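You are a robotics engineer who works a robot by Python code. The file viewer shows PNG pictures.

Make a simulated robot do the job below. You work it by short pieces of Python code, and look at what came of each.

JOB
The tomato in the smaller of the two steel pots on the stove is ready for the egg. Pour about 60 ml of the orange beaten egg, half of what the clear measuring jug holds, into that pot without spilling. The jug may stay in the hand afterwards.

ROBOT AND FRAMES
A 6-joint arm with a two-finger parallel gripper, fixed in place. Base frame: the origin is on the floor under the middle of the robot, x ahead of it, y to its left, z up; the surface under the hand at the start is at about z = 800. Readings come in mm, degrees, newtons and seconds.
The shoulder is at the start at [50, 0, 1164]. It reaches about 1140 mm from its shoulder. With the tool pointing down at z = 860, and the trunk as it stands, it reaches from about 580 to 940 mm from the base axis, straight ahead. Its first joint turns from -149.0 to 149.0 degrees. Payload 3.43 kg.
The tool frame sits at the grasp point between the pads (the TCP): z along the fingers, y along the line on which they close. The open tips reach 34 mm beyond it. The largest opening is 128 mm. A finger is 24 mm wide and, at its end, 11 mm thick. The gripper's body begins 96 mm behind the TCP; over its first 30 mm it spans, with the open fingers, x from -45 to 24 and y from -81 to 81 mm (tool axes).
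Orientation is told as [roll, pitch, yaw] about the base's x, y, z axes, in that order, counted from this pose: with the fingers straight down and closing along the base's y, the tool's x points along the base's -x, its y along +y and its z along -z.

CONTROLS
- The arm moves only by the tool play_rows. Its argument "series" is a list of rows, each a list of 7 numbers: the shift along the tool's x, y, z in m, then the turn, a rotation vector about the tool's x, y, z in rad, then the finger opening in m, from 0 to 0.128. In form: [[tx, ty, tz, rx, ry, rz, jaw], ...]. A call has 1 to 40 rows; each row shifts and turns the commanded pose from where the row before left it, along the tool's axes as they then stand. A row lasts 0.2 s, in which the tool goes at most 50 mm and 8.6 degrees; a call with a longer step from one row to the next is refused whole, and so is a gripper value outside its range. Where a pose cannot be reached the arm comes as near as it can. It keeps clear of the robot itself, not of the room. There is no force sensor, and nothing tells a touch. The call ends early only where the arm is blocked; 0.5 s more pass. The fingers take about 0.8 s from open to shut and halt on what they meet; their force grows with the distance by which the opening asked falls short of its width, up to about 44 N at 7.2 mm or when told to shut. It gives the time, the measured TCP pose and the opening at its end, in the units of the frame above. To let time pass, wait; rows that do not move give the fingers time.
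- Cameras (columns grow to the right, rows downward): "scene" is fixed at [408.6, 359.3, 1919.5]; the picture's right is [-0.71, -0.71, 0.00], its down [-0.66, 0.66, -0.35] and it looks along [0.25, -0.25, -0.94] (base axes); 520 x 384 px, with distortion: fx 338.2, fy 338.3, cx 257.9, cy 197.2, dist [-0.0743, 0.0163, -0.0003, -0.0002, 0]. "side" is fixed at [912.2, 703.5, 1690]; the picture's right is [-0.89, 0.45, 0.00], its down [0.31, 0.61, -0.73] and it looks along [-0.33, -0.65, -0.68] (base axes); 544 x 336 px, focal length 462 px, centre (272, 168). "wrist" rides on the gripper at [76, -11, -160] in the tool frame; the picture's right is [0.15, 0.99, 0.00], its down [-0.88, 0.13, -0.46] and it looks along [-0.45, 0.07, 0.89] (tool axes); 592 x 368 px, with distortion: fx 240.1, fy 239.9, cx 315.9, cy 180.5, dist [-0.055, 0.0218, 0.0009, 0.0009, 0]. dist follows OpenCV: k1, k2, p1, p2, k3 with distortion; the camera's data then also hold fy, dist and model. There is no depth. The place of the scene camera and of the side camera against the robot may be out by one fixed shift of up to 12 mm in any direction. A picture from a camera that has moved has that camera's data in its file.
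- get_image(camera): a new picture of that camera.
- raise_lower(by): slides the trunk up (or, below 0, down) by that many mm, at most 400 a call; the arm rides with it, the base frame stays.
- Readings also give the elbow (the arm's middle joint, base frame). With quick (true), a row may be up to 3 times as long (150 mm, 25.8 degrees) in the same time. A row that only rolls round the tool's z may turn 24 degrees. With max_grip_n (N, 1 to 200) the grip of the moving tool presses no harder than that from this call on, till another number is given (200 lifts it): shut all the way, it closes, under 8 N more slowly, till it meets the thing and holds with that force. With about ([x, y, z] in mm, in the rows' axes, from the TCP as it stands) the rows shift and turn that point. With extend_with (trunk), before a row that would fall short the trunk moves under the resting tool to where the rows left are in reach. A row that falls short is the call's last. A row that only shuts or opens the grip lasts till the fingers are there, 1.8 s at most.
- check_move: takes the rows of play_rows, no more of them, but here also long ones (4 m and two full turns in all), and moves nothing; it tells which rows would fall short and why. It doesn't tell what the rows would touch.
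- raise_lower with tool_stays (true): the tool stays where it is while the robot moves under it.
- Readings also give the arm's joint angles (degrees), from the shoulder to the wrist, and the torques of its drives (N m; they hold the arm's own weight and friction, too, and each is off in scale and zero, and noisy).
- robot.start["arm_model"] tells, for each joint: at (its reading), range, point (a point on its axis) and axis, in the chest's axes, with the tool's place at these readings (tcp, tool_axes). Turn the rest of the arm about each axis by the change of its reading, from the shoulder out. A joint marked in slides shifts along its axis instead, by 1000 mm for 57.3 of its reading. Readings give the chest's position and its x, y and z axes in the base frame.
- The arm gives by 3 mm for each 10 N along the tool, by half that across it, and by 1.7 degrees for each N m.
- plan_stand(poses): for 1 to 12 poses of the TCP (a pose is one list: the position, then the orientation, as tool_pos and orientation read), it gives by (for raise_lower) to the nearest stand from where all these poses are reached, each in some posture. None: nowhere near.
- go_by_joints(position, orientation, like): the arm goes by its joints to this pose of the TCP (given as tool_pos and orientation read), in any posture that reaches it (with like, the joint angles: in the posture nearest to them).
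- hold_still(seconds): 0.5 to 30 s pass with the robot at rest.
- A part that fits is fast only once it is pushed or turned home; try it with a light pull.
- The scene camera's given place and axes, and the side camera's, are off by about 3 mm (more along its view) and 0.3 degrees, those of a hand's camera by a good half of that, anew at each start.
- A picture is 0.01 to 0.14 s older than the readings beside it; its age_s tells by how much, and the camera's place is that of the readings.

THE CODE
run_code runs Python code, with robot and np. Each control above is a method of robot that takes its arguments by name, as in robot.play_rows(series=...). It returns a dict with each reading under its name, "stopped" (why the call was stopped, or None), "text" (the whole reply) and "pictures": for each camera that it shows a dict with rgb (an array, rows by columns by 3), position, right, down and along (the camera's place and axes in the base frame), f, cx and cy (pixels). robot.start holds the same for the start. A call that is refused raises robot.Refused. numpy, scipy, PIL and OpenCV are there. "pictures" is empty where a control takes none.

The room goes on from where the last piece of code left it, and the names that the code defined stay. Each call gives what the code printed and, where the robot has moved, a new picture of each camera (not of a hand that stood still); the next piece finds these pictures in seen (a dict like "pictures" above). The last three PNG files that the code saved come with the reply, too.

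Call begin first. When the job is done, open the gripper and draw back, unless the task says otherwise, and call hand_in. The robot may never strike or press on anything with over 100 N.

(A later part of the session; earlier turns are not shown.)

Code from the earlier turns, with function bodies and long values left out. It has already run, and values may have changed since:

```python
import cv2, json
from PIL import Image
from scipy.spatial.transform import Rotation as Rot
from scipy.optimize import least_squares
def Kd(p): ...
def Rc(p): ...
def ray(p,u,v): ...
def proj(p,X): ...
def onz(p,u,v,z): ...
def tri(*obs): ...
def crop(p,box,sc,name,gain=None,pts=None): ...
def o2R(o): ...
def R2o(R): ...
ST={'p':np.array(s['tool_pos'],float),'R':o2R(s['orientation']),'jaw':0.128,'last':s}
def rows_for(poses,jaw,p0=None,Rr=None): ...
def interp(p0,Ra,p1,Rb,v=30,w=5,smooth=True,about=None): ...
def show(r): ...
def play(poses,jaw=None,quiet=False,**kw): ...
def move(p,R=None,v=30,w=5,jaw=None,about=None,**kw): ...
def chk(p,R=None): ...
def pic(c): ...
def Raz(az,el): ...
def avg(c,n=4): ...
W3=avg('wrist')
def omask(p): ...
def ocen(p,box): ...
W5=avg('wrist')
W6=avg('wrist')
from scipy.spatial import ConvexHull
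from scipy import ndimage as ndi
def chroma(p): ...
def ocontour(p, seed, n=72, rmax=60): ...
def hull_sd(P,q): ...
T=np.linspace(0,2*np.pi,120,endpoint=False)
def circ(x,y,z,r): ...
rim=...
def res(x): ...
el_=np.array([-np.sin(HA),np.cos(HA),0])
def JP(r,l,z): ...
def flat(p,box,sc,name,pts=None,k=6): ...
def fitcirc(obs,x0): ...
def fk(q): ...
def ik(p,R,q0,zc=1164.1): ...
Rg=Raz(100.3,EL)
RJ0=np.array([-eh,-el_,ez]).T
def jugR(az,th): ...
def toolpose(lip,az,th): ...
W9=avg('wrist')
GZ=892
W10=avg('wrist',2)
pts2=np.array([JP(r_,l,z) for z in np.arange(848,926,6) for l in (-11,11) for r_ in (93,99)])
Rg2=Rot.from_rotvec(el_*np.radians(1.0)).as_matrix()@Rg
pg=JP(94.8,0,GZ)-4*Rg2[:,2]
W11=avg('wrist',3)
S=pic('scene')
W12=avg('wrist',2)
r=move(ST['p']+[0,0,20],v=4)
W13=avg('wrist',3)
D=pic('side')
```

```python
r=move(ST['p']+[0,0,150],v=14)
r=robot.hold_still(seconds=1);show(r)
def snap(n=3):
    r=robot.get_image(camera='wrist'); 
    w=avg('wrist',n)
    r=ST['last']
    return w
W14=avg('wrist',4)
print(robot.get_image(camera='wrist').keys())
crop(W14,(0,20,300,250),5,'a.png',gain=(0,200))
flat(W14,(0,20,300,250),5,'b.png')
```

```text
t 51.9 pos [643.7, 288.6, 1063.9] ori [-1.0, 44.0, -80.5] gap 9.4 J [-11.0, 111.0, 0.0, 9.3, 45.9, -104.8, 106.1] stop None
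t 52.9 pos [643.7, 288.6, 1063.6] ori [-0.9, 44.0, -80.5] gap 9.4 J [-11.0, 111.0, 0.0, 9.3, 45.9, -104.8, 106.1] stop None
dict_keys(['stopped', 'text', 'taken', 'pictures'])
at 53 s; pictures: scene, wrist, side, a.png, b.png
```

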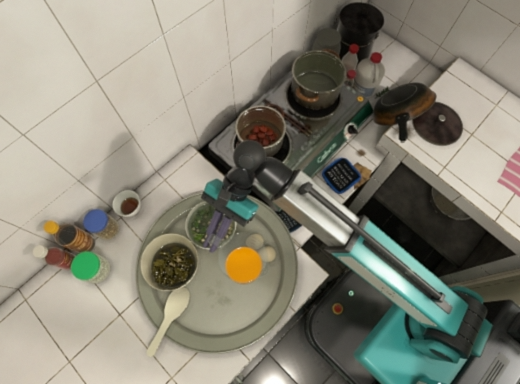

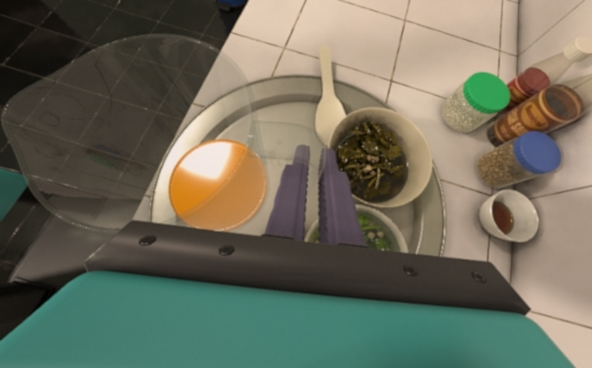

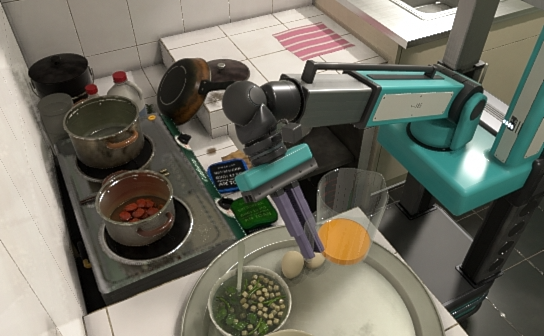

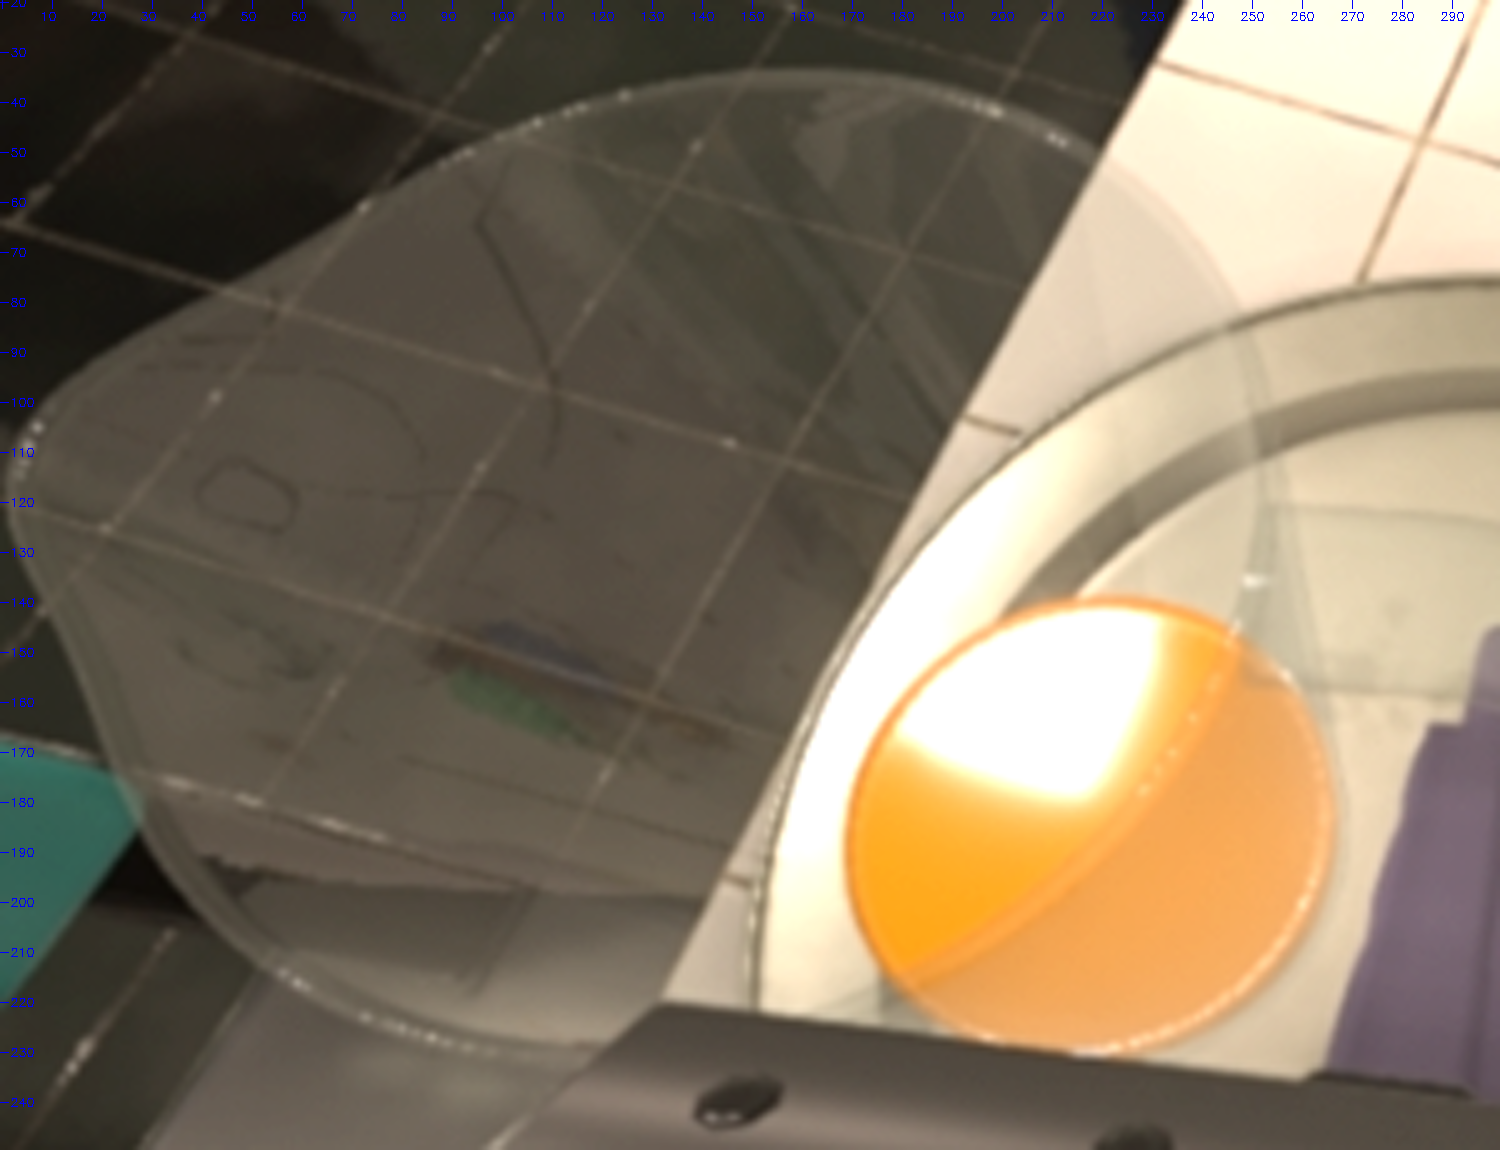

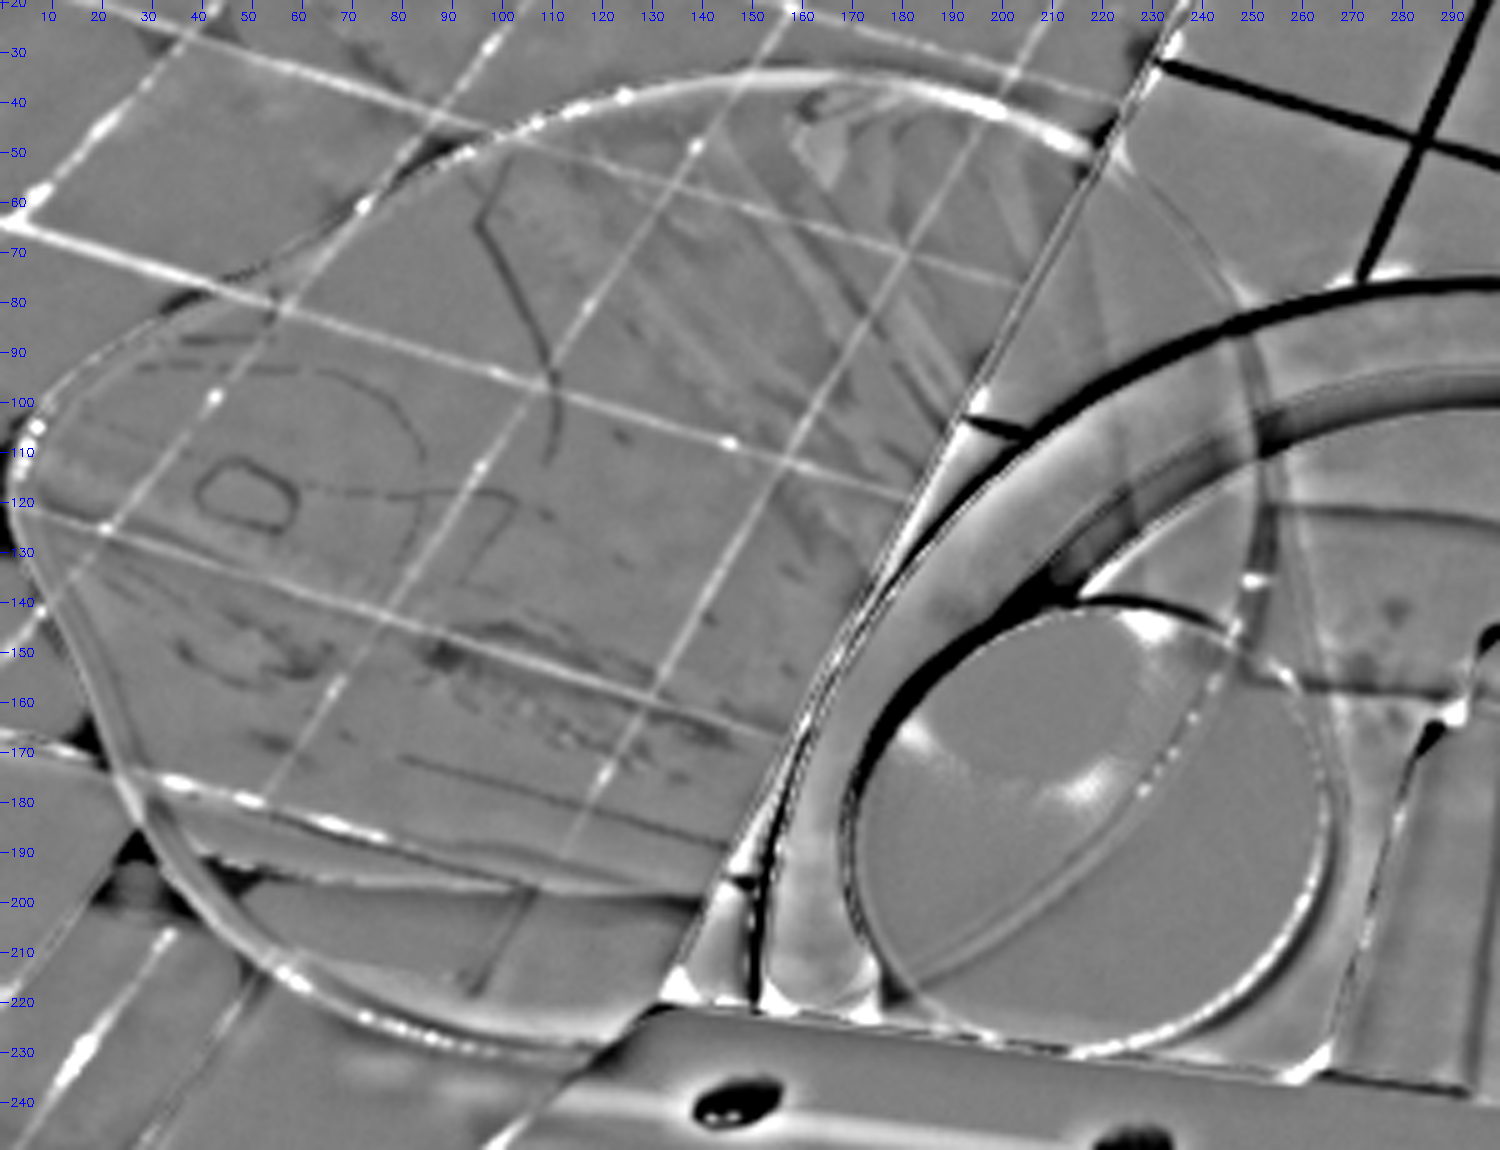

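```python
def osig(p):
    a=p.get('f32',p['rgb']).astype(float)
    return (a[...,0]-a[...,2])/(a[...,0]+a[...,2]+10)
def edges_near(p,poly,n=120,span=5,sig=None):
    # poly: projected points; search the outer orange edge along normals of the hull
    h=ConvexHull(poly);V=poly[h.vertices];V=np.r_[V,V[:1]]
    d=np.r_[0,np.cumsum(np.linalg.norm(np.diff(V,axis=0),axis=1))]
    ss=np.linspace(0,d[-1],n,endpoint=False)
    def at(s_): return np.c_[np.interp(s_%d[-1],d,V[:,0]),np.interp(s_%d[-1],d,V[:,1])]
    Q=at(ss);Tn=at(ss+1)-at(ss-1);N=np.c_[Tn[:,1],-Tn[:,0]];N/=np.linalg.norm(N,axis=1)[:,None]
    N*=np.sign(((Q-V.mean(0))*N).sum(1))[:,None]
    c=osig(p) if sig is None else sig;out=[];tt=np.arange(-span,span+.01,.2)
    for q,nn in zip(Q,N):
        f=ndi.map_coordinates(c,[q[1]+tt*nn[1],q[0]+tt*nn[0]],order=3,mode='nearest',prefilter=False)
        g=ndi.gaussian_filter1d(f,2,order=1,mode='nearest');i=np.argmin(g)
        if 1<i<len(tt)-2 and g[i]<-0.006: out.append(q+tt[i]*nn)
    return np.array(out)
def free(q):
    q=np.asarray(q);return (q[:,1]<218+(q[:,0]-132)*0.108-2)|(q[:,0]<85)
rimP={'6':rim['6'],'5':rim['5'],'3':rim['3']}
rim11=np.array([(95,44),(117,35.5),(140,31.5),(216,45.5),(256.3,120),(246,157),(230,180),(217,193.5),(190,213),(52,210),(90,227)])
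rim14=np.array([(93,50),(107,44),(124.5,38.7),(145,35),(165,34.5),(185,37.3),(199,41.8),(212,47.8),(250,95),(252,120),(250,136),(246.5,146),(238,163),(232,172),(228,177.5),(210,197),(190,211),(100,230),(80,225),(59,216),(40,200)])
E={}
for k,p in (('9',W9),('10',W10),('11',W11),('6',W6),('5',W5),('3',W3)):
    e=edges_near(p,proj(p,circ(548,274.8,823,48.4)));e=e[free(e)]
    if k=='6': e=e[e[:,0]>243]
    if k=='9': e=e[~((e[:,0]>262)&(e[:,1]>158))]
    # far half only (top surface edge)
    c=proj(p,[548,274.8,823])[0]
    if k in '53': e=e[e[:,1]<c[1]+5]
    E[k]=(p,e)
def res(x):
    cx,cy,zl,rl,zr,rr=x;o=[]
    for k,(p,e) in E.items(): o.append(hull_sd(proj(p,circ(cx,cy,zl,rl)),e))
    for p,k in ((W3,'3'),(W5,'5'),(W6,'6')): o.append(hull_sd(proj(p,circ(cx,cy,zr,rr+1)),np.array(rim[k])))
    o.append(2*hull_sd(proj(W11,circ(cx,cy,zr,rr)),rim11))
    return np.concatenate(o)
f=least_squares(res,[548,274.8,823,48.4,945,58],loss='soft_l1',f_scale=0.4);print(f.x.round(2),np.median(abs(f.fun)),f.fun[-11:].round(1));G=f.x
e14=edges_near(W14,proj(W11,circ(G[0],G[1],G[2],G[3])),span=6);e14=e14[free(e14)]
p14=np.array(r['tool_pos']);R14=o2R(r['orientation'])
RJg=R14@(Rg2.T@RJ0);pJg=p14+R14@(Rg2.T@(np.array([G[0],G[1],G[4]])-np.array([643.8,290.7,894.2])))
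def jc(z,r_): return np.c_[r_*np.cos(T),r_*np.sin(T),np.full(len(T),z)]
def res(x):
    RJ=RJg@Rot.from_rotvec([x[3],x[4],0]).as_matrix();pJ=pJg+x[:3]
    a=hull_sd(proj(W14,pJ+jc(0,G[5])@RJ.T),rim14)
    c=pJ+RJ@[0,0,G[2]-G[4]]
    b=hull_sd(proj(W14,circ(*c,G[3])),e14)
    return np.r_[2*a,b]
f=least_squares(res,np.zeros(5),loss='soft_l1',f_scale=0.4);print(f.x[:3].round(1),np.degrees(f.x[3:]).round(2),np.median(abs(f.fun)),f.fun[:21].round(1))
RJ=RJg@Rot.from_rotvec([f.x[3],f.x[4],0]).as_matrix();pJ=pJg+f.x[:3]
print('jug axis',RJ[:,2],pJ)
def injug(p,u,v,RJ,pJ,z=0):
    o,d=ray(p,u,v);o=RJ.T@(o-pJ);d=RJ.T@d;return o+d*(z-o[2])/d[2]
for uv in [(72,61),(50,75),(30,86),(15,96),(7,105),(3.5,114),(3,122),(6,133),(15,152),(24,174),(30,185)]:
    q=injug(W14,*uv,RJ,pJ);print(uv,q.round(1),np.hypot(*q[:2]).round(1),np.degrees(np.arctan2(q[1],q[0])).round(1))
```

```text
[547.14 275.89 822.3   47.98 945.17  58.47] 0.7656862812189971 [ 0.2  1.9  1.1  0.3 -0.1  0.7 -0.3 -0.1  0.6 -2.9 -1.9]
[ 0.1 -1.3  0.1] [-0.36  1.3 ] 0.7098779357710328 [-0.2 -0.3 -0.4 -0.2 -0.3 -0.7 -1.5 -1.5 -0.1 -0.2  1.1  0.4 -0.4 -0.7 -0.5  0.6  0.1 -0.4 -1.   0.3 -0.4]
jug axis [-0.02728357 -0.01132572  0.99956357] [ 546.75104656  272.71761947 1114.08350433]
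(72, 61) [ 50.2 -31.3   0. ] 59.2 -31.9
(50, 75) [ 57.7 -20.3   0. ] 61.1 -19.4
(30, 86) [ 64.3 -11.8   0. ] 65.4 -10.4
(15, 96) [68.5 -4.7 -0. ] 68.7 -3.9
(7, 105) [69.7  1.1  0. ] 69.7 0.9
(3.5, 114) [68.9  6.4  0. ] 69.2 5.3
(3, 122) [67.1 10.9  0. ] 68.0 9.2
(6, 133) [63.1 16.6  0. ] 65.2 14.7
(15, 152) [54.7 25.9  0. ] 60.5 25.4
(24, 174) [45.8 36.4  0. ] 58.5 38.5
(30, 185) [40.8 41.4  0. ] 58.1 45.4
at 53 s; pictures: none, as the robot has not moved
```

```python
RJ=RJ@Rot.from_euler('z',1.5,degrees=True).as_matrix()
RTJ=R14.T@RJ;pTJ=R14.T@(pJ-p14);LIP=np.array([69.,0,0])
def jugstate(p=None,R=None):
    p=ST['p'] if p is None else p;R=ST['R'] if R is None else R
    RJ=R@RTJ;pJ=p+R@pTJ;return pJ+RJ@LIP,Rot.from_matrix(RJ).as_euler('ZYX',degrees=True)
def jmove(lip,az,th,v=20,w=3,**kw):
    p,R=toolpose(lip,az,th);return move(p,R,v=v,w=w,about=pTJ+RTJ@LIP,**kw)
print(jugstate())
wp=[([620,110,1120],168,8),([770,-60,1110],135,20),([835,-100,1070],133,35),([850,-105,1030],133,45),([864,-109,970],133,62),([866,-109,935],133,72),([866,-109,930],133,82)]
qq=r['joint angles'];rows=[]
for l,az,th in wp:
    p,R=toolpose(l,az,th);qq=ik(p,R,qq,997);print(p.round(0),qq);rows.append((p,R))
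print(robot.check_move(series=rows_for(rows,0.0))['text'])
CAL=[]
def record(tag,n=3):
    r=robot.hold_still(seconds=1.5);w=avg('wrist',n)
    d=dict(tag=tag,w=w,p=np.array(r['tool_pos']),R=o2R(r['orientation']),tq=r['joint torques'],side=pic('side'),scene=pic('scene'),gap=r['finger_gap'])
    CAL.append(d);print(tag,jugstate(d['p'],d['R']),d['tq'],d['gap']);return d
for l,az,th in wp[:4]:
    jmove(l,az,th)
    if th>=20: record(th)
crop(CAL[-1]['w'],(0,20,300,250),4,'a.png')
```

```text
(array([ 477.70031491,  258.80425552, 1114.38693822]), array([-168.2037302 ,    1.30958842,   -0.32638482]))
[ 787.   70. 1090.] [  7.7 111.5   0.   12.3  43.5 -97.6 105. ]
[ 890. -186. 1117.] [ 21.4 111.6   0.   15.   33.4 -78.  110.9]
[ 945. -225. 1121.] [ 20.9 109.9   0.   15.9  29.2 -64.9 102.7]
[ 952. -221. 1109.] [ 19.6 108.1   0.   14.5  27.6 -55.5  96.5]
[ 946. -203. 1091.] [ 17.2 104.5   0.   11.3  26.9 -39.   85.1]
[ 932. -186. 1076.] [ 15.6 101.6   0.    9.2  29.2 -28.6  75.9]
[ 915. -167. 1087.] [ 14.1 100.4   0.    7.4  33.8 -20.1  64.8]
every row is in reach
t 57.3 pos [786.9, 70.3, 1089.0] ori [7.9, 43.5, -98.1] gap 9.4 J [7.7, 111.4, 0.0, 12.5, 43.5, -97.4, 105.0] stop None
t 62.1 pos [890.5, -186.4, 1116.0] ori [24.2, 41.6, -120.1] gap 9.4 J [21.3, 111.5, 0.0, 15.1, 33.3, -77.7, 110.9] stop None
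20 (array([ 770.83360969,  -60.08833844, 1108.73377578]), array([134.86969354,  20.15967967,  -0.04175508])) [-0.38, 21.28, 0.13, 11.89, 0.89, 1.1, 0.14] 9.4
t 65.7 pos [946.6, -225.7, 1120.2] ori [42.0, 36.4, -110.9] gap 9.4 J [20.8, 109.9, 0.0, 16.1, 29.1, -64.8, 102.8] stop None
35 (array([ 836.40285935, -100.54065542, 1069.32639487]), array([132.85380322,  34.83171027,  -0.06699588])) [-0.49, 22.49, 0.46, 11.51, 0.75, 1.49, 0.19] 9.4
t 68.8 pos [953.5, -221.4, 1110.1] ori [52.6, 31.6, -104.9] gap 9.4 J [19.6, 108.1, 0.0, 14.6, 27.5, -55.4, 96.7] stop None
45 (array([ 851.33525647, -104.72204248, 1030.70842842]), array([132.70931301,  44.90740146,  -0.29060405])) [-0.61, 22.1, 0.26, 10.75, 0.54, 1.73, 0.08] 9.4
at 70 s; pictures: scene, wrist, side, a.png
```

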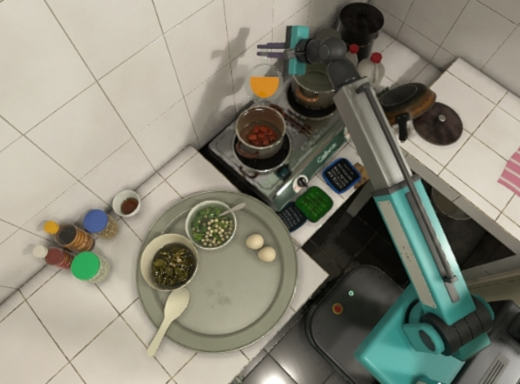

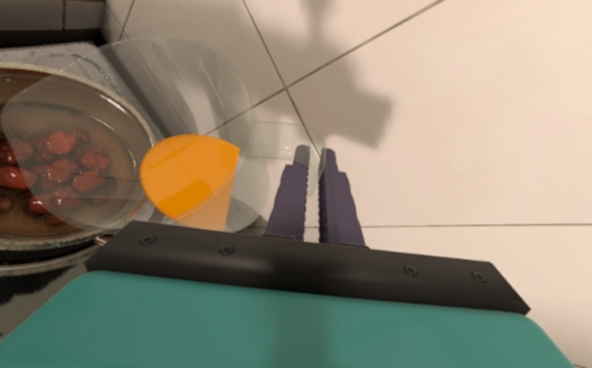

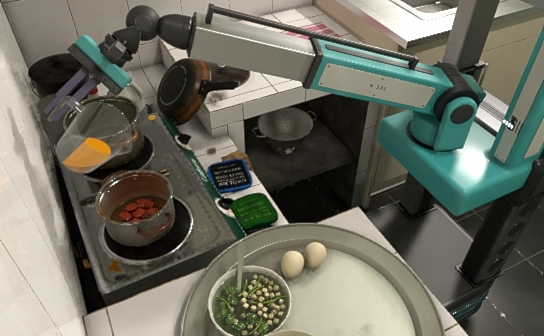

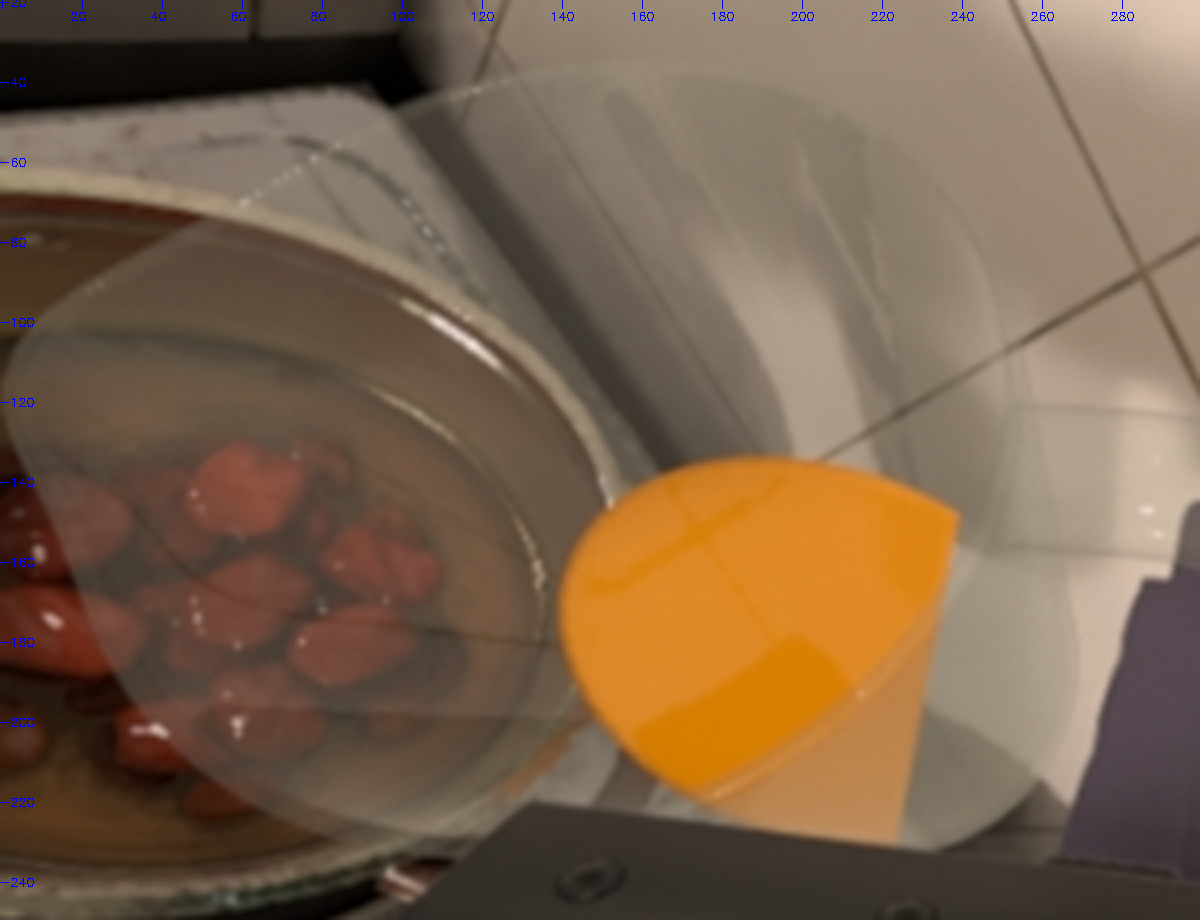

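```python
jmove([858,-107,1000],133,55,v=10,w=2);record(55)
jmove([864,-109,975],133,62,v=10,w=2);record(62)
ims=[cv2.resize(d['side']['rgb'][90:310,40:220],None,fx=2,fy=2,interpolation=cv2.INTER_CUBIC) for d in CAL]
Image.fromarray(np.hstack(ims)).save('b.png')
crop(CAL[-1]['w'],(0,20,300,250),4,'a.png')
```

```text
t 72.2 pos [949.7, -211.4, 1104.1] ori [62.1, 25.8, -100.5] gap 9.4 J [18.1, 106.5, 0.0, 12.8, 26.4, -46.0, 90.7] stop None
55 (array([ 858.97683463, -106.50956402,  998.90159075]), array([132.43983355,  54.99252262,  -0.40298831])) [-0.37, 21.71, 0.6, 10.14, 0.47, 1.85, 0.13] 9.4
t 75.1 pos [947.2, -202.7, 1095.4] ori [68.0, 21.7, -98.1] gap 9.4 J [17.2, 104.8, 0.0, 11.5, 26.7, -39.3, 85.7] stop None
62 (array([ 865.62953579, -107.53060889,  974.03879758]), array([132.36965031,  61.8301839 ,  -0.50365337])) [-0.76, 21.01, 0.34, 9.02, 0.3, 1.98, 0.12] 9.4
at 77 s; pictures: scene, wrist, side, b.png, a.png
```

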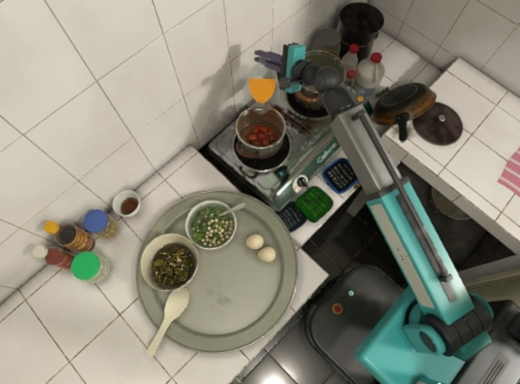

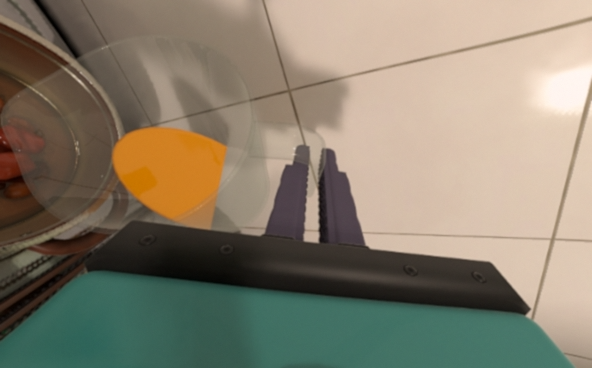

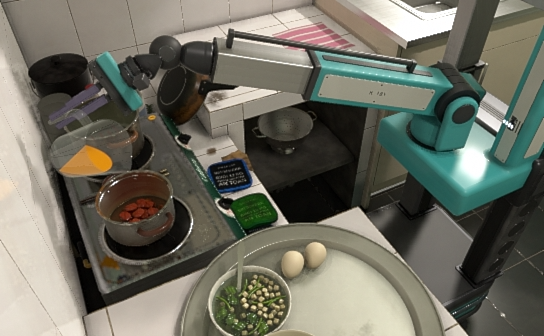

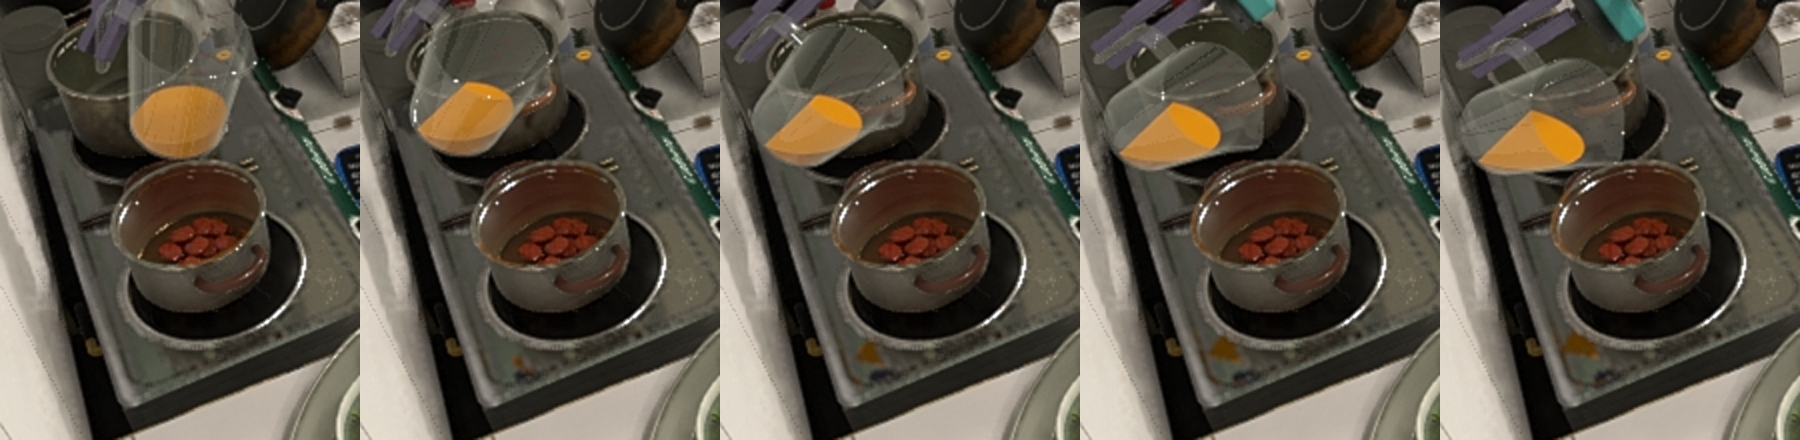

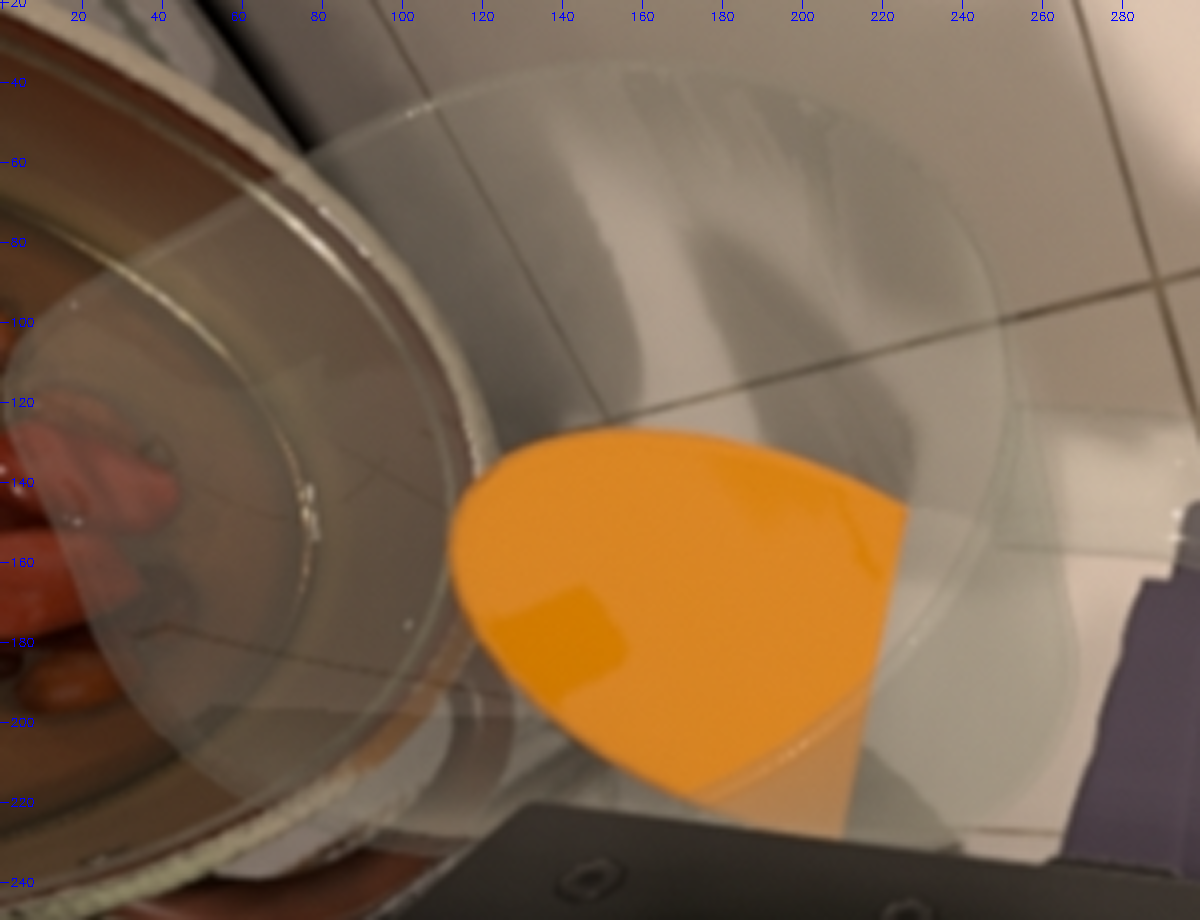

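```python
TT=np.linspace(0,2*np.pi,180,endpoint=False)
def liq_pts(g,n,lev):
    # g=(r0,k,H); jug frame with origin at rim centre; n=up in jug frame; liquid n.x<=lev
    r0,k,H=g;c,s_=np.cos(TT),np.sin(TT)
    B=np.c_[r0*c,r0*s_,np.full(len(TT),-H)];Dv=np.c_[k*c,k*s_,np.ones(len(TT))]
    hb=B@n-lev;dn=Dv@n;m=hb<0
    t=np.where(dn>1e-6,-hb/np.maximum(dn,1e-6),H).clip(0,H+5)
    P=[B[m],(B+Dv*t[:,None])[m]]
    for i in np.nonzero(m!=np.roll(m,-1))[0]:
        j=(i+1)%len(TT);P.append((B[i]+(B[j]-B[i])*hb[i]/(hb[i]-hb[j]))[None])
    return np.vstack(P)
def vol(g,n,lev):
    r0,k,H=g;z=(np.arange(400)+.5)*H/400;r_=r0+k*z;h=np.hypot(n[0],n[1])
    d=((lev-n[2]*(z-H))/max(h,1e-6)/r_).clip(-1,1)
    return (r_**2*(np.pi-np.arccos(d)+d*np.sqrt(1-d*d))).sum()*H/400/1000
from scipy.optimize import brentq
def level(g,n,V): return brentq(lambda l:vol(g,n,l)-V,-250,50,xtol=1e-5)
def jug_of(d,x):
    RJ=d['R']@RTJ@Rot.from_rotvec([x[3],x[4],0]).as_matrix();pJ=d['p']+d['R']@(pTJ+RTJ@np.array(x[:3]));return RJ,pJ
def sil(d,x,g,V,cam='w'):
    RJ,pJ=jug_of(d,x);n=RJ[2];return proj(d[cam],pJ+liq_pts(g,n,level(g,n,V))@RJ.T)
def ysig(p):
    a=p.get('f32',p['rgb']).astype(float); return (a[...,0]-a[...,2])/255
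def contour(d):
    a=d['w']['f32'];c=a[...,0]-a[...,2]
    m=(c>75)&(a[...,1]>0.5*a[...,0])&(a[...,0]>150);m[:,285:]=False
    m=ndi.binary_opening(m,iterations=2);L,nl=ndi.label(m);m=L==(1+np.argmax(ndi.sum(m,L,range(1,nl+1))))
    ys,xs=np.nonzero(m);e=edges_near(d['w'],np.c_[xs,ys].astype(float),n=140,span=4,sig=ysig(d['w']));d['e']=e[free(e+[0,2])]
for d in CAL: contour(d)
g0=(47,0.075,139);x0=np.zeros(5)
d14=dict(w=W14,p=p14,R=R14)
def resall(y,fixV=None):
    x=y[:5];g=y[5:8];V=y[8] if fixV is None else fixV;o=[]
    for d in CAL[:5]: o.append(hull_sd(sil(d,x,g,V),d['e']))
    RJ,pJ=jug_of(d14,x)
    o.append(1.5*hull_sd(proj(W14,pJ+jc(0,G[5])@RJ.T),rim14))
    o.append([(g[0]+g[1]*g[2]-57.3)*2])
    return np.concatenate(o)
f=least_squares(resall,np.r_[x0,g0,120],loss='soft_l1',f_scale=0.5,x_scale=[1,1,1,.01,.01,1,.01,1,3]);Y=f.x
print(Y[:3].round(1),np.degrees(Y[3:5]).round(2),Y[5:].round(3),np.median(abs(f.fun)))
def fitV(d,Y,V0=100):
    f=least_squares(lambda v:hull_sd(sil(d,Y[:5],Y[5:8],v[0]),d['e']),[V0],loss='soft_l1',f_scale=0.5,bounds=(2,200),diff_step=1e-3);return f.x[0].round(1),np.median(abs(f.fun)).round(2)
for d in CAL: print(d['tag'],fitV(d,Y))
d=CAL[-1];crop(d['w'],(80,100,280,240),6,'a.png',pts=np.r_[sil(d,Y[:5],Y[5:8],Y[8])])
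```

```text
[ 0.4 -0.1 -0.5] [ 0.07 -0.48] [ 49.036   0.057 144.137 125.073] 0.6383353239111784
20 (np.float64(124.0), np.float64(0.25))
35 (np.float64(125.2), np.float64(0.58))
45 (np.float64(125.0), np.float64(0.54))
55 (np.float64(127.6), np.float64(0.64))
62 (np.float64(124.8), np.float64(0.95))
at 77 s; pictures: a.png
```

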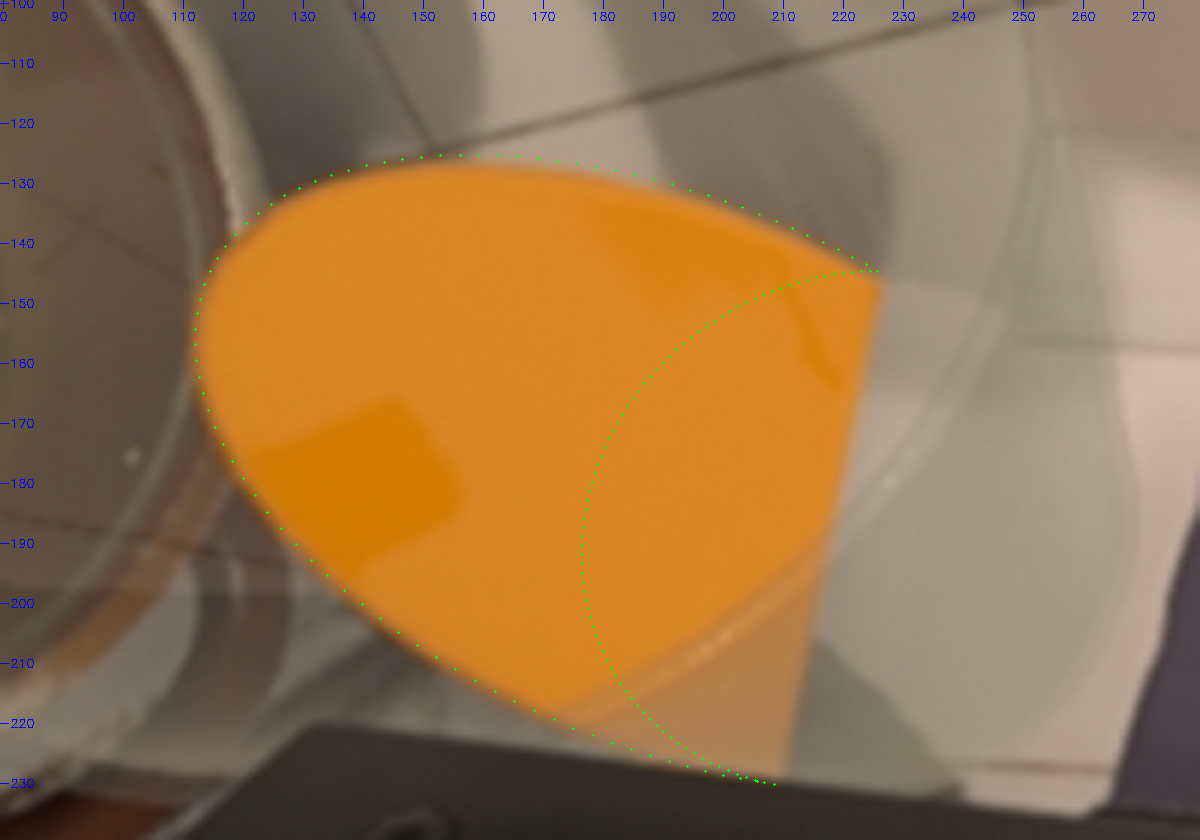

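```python
def jug_of(d,x,u=(0,0,0)):
    Q=Rot.from_rotvec([0,u[0],0]).as_matrix()
    RJ=d['R']@Q@RTJ@Rot.from_rotvec([x[3],x[4],0]).as_matrix();pJ=d['p']+d['R']@(Q@(pTJ+RTJ@np.array(x[:3]))+np.array([u[1],0,0]));return RJ,pJ
def sil(d,x,g,V,u=(0,0),cam='w'):
    RJ,pJ=jug_of(d,x,u);n=RJ[2];return proj(d[cam],pJ+liq_pts(g,n,level(g,n,V))@RJ.T)
def resall(y):
    x=y[:5];g=y[5:8];V=y[8];U=y[9:].reshape(-1,2);o=[]
    for d,u in zip(CAL[:5],U): o.append(hull_sd(sil(d,x,g,V,u),d['e']))
    RJ,pJ=jug_of(d14,x)
    o.append(1.5*hull_sd(proj(W14,pJ+jc(0,G[5])@RJ.T),rim14))
    o.append([(g[0]+g[1]*g[2]-57.3)*2]);o.append((U*[60,1]).ravel())
    return np.concatenate(o)
f=least_squares(resall,np.r_[Y,np.zeros(10)],loss='soft_l1',f_scale=0.5,x_scale=[1,1,1,.01,.01,1,.01,1,3]+[.01,1]*5);Y=f.x[:9]
print(Y[:3].round(1),np.degrees(Y[3:5]).round(2),Y[5:].round(3),np.median(abs(f.fun)),(f.x[9:].reshape(-1,2)*[57.3,1]).round(2))
def fitV(d,V0=100):
    f=least_squares(lambda v:np.r_[hull_sd(sil(d,Y[:5],Y[5:8],v[0],v[1:]),d['e']),v[1]*60,v[2]],[V0,0,0],loss='soft_l1',f_scale=0.5,x_scale=[3,.01,1]);d['V']=f.x[0];d['u']=f.x[1:]
    return f.x[0].round(1),(f.x[1:]*[57.3,1]).round(2),np.median(abs(f.fun)).round(2)
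for d in CAL: print(d['tag'],fitV(d))
g=Y[5:8]
for th in range(68,85):
    n=np.array([-np.sin(np.radians(th)),0,np.cos(np.radians(th))])
    print(th,[round(vol(g,n,n@np.array([g[0]+g[1]*(g[2]+z),0,z]))) for z in (0,-15,-30,-40)],'tip',round(vol(g,n,n@np.array([68,0,0]))))
d=CAL[-1];RJ,pJ=jug_of(d,Y[:5]);print(Rot.from_matrix(RJ).as_euler('ZYX',degrees=True))
PC=np.array([868.6,-109.1,894.7])
pp=np.r_[circ(*PC,88)[::2],[pJ+RJ@LIP],pJ+jc(0,58.5)[::2]@RJ.T,pJ+jc(-146,50)[::2]@RJ.T]
crop(d['side'],(40,100,200,250),7,'a.png',pts=proj(d['side'],pp))
crop(d['w'],(0,0,300,260),4,'b.png',pts=proj(d['w'],pp))
```

```text
[ 0.3 -0.1 -0.4] [ 0.04 -0.21] [ 48.392   0.059 142.722 122.552] 0.22821465394619622 [[ 0.2  -0.65]
 [-1.05  1.85]
 [-1.38  0.79]
 [ 0.95 -0.31]
 [-0.13 -1.6 ]]
20 (np.float64(122.1), array([ 0.14, -0.56]), np.float64(0.13))
35 (np.float64(122.3), array([-1.03,  1.85]), np.float64(0.25))
45 (np.float64(123.0), array([-1.39,  0.75]), np.float64(0.3))
55 (np.float64(121.2), array([ 0.91, -0.11]), np.float64(0.45))
62 (np.float64(123.2), array([-0.05, -1.72]), np.float64(0.18))
68 [235, 180, 133, 106] tip 127
69 [216, 165, 122, 98] tip 111
70 [198, 152, 112, 89] tip 97
71 [181, 138, 102, 81] tip 83
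72 [164, 125, 92, 73] tip 70
73 [147, 112, 83, 66] tip 58
74 [132, 100, 74, 59] tip 47
75 [116, 89, 65, 52] tip 37
76 [102, 77, 57, 45] tip 28
77 [88, 67, 49, 39] tip 20
78 [75, 57, 42, 33] tip 13
79 [62, 47, 35, 27] tip 7
80 [50, 38, 28, 22] tip 3
81 [39, 30, 22, 17] tip 1
82 [29, 22, 16, 13] tip 0
83 [20, 15, 11, 9] tip 0
84 [13, 10, 7, 6] tip 0
[132.37348423  61.61537252  -0.46521737]
at 77 s; pictures: a.png, b.png
```

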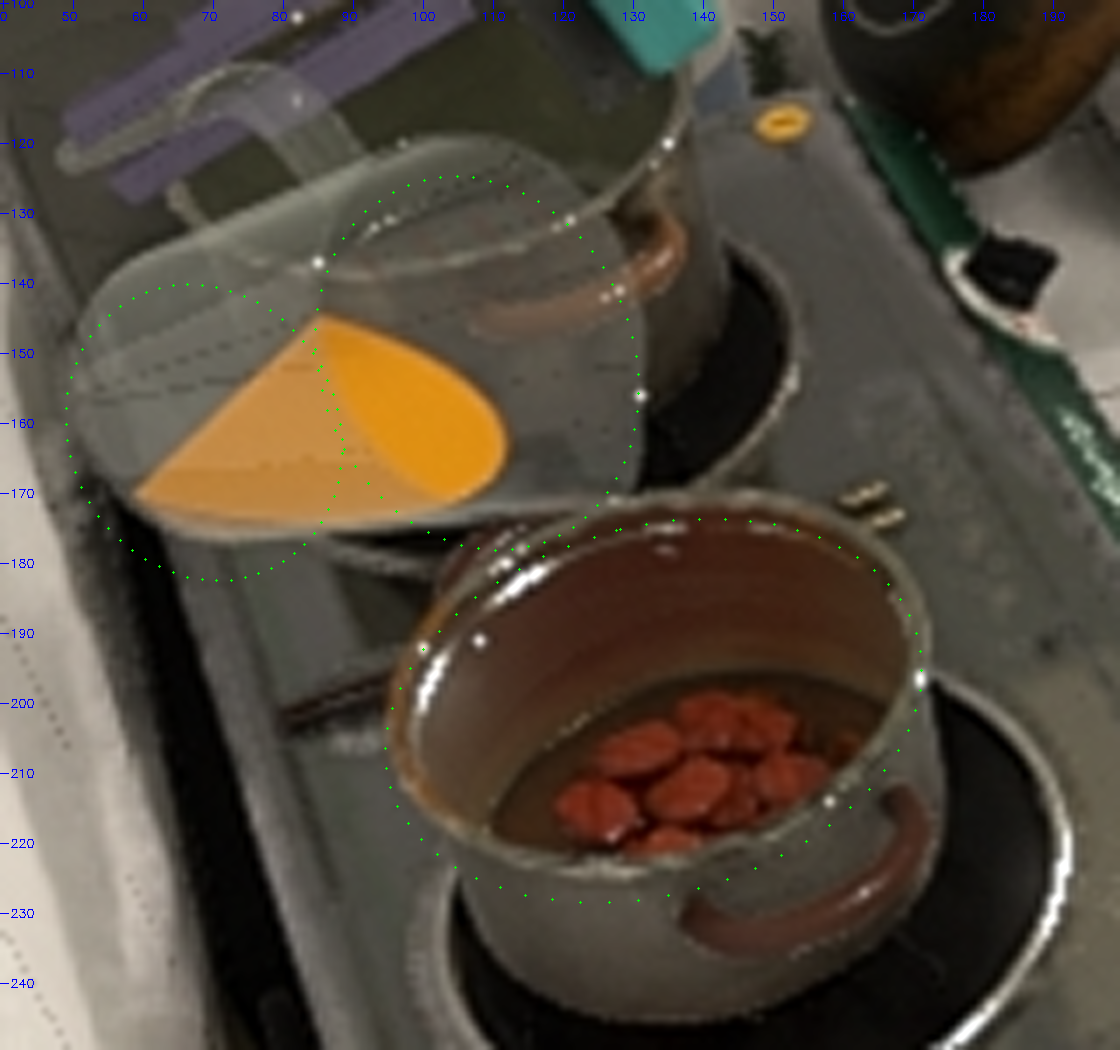

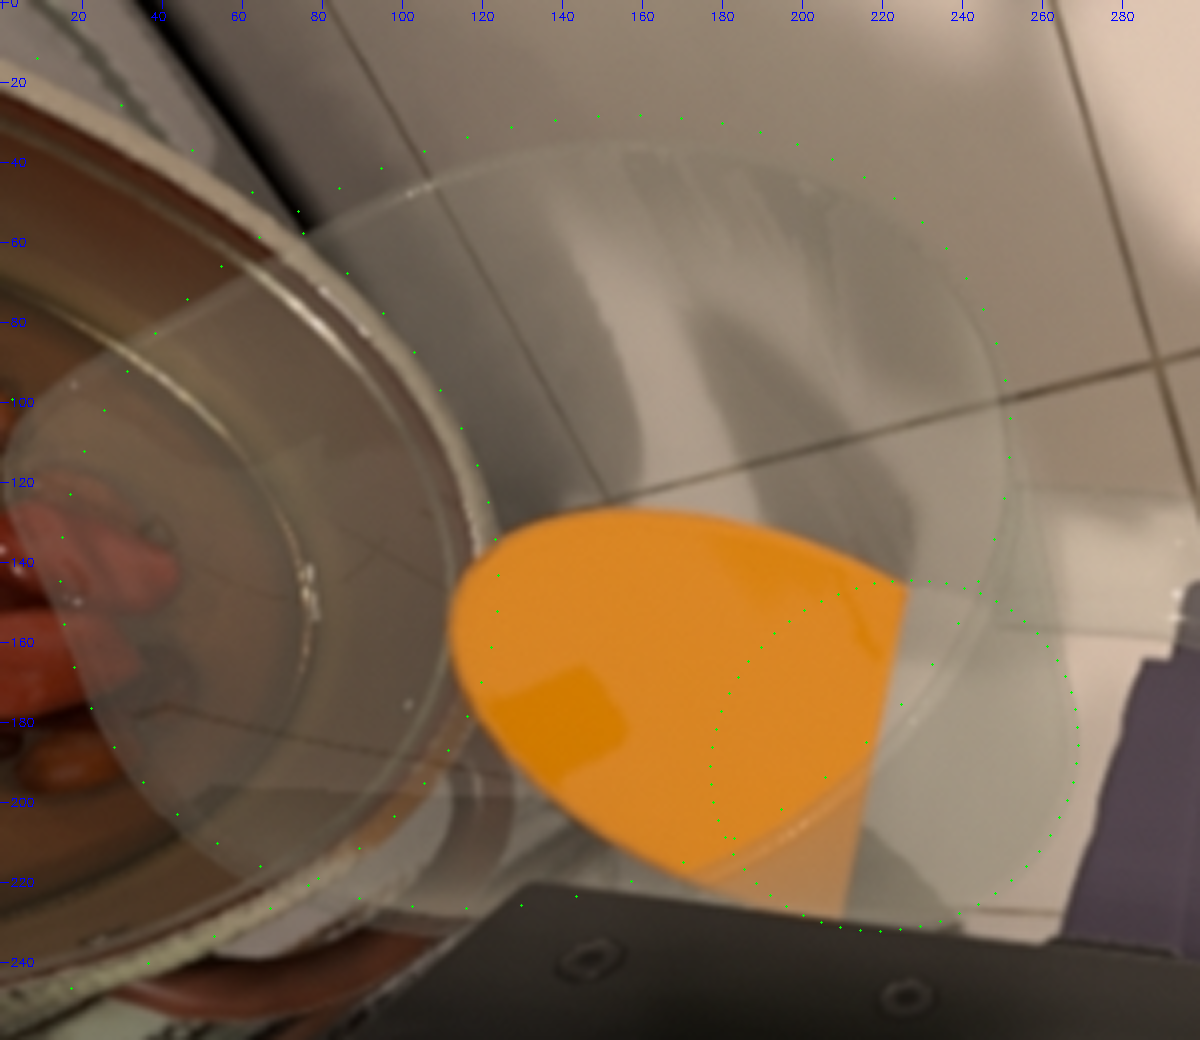

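```python
for d in [d14]+CAL:
    w=d['w'];Rct=d['R'].T@Rc(w).T;pct=d['R'].T@(w['position']-d['p'])
    RJ,pJ=jug_of(d,Y[:5]);q=proj(w,pJ+jc(0,58.5)@RJ.T)
    print(d.get('tag'),pct.round(1),Rot.from_matrix(Rct).as_euler('xyz',degrees=True).round(2),q[:,1].min().round(1),q[:,0].max().round(1))
ims=[]
for d in [d14]+CAL:
    g_=d['w']['f32'].mean(2); g_=128+8*(ndi.gaussian_filter(g_,0.5)-ndi.median_filter(g_,11))
    ims.append(cv2.resize(np.clip(g_,0,255).astype(np.uint8)[25:170,140:330],None,fx=3,fy=3,interpolation=cv2.INTER_CUBIC))
Image.fromarray(np.vstack([np.hstack(ims[:3]),np.hstack(ims[3:])])).save('a.png')
```

```text
None [  76.5  -11.1 -159.6] [-27.29  -0.1   81.62] 34.6 252.1
20 [  74.1  -11.  -159.7] [-27.04  -0.03  81.58] 31.1 251.9
35 [  76.2  -11.8 -160.3] [-27.17  -0.06  81.47] 34.4 253.4
45 [  74.9  -12.2 -159.9] [-27.19  -0.08  81.47] 31.8 254.2
55 [  74.7  -10.9 -158.4] [-27.07  -0.05  81.57] 31.9 251.3
62 [  72.9  -11.2 -159.1] [-27.1   -0.06  81.54] 28.4 252.1
at 77 s; pictures: a.png
```

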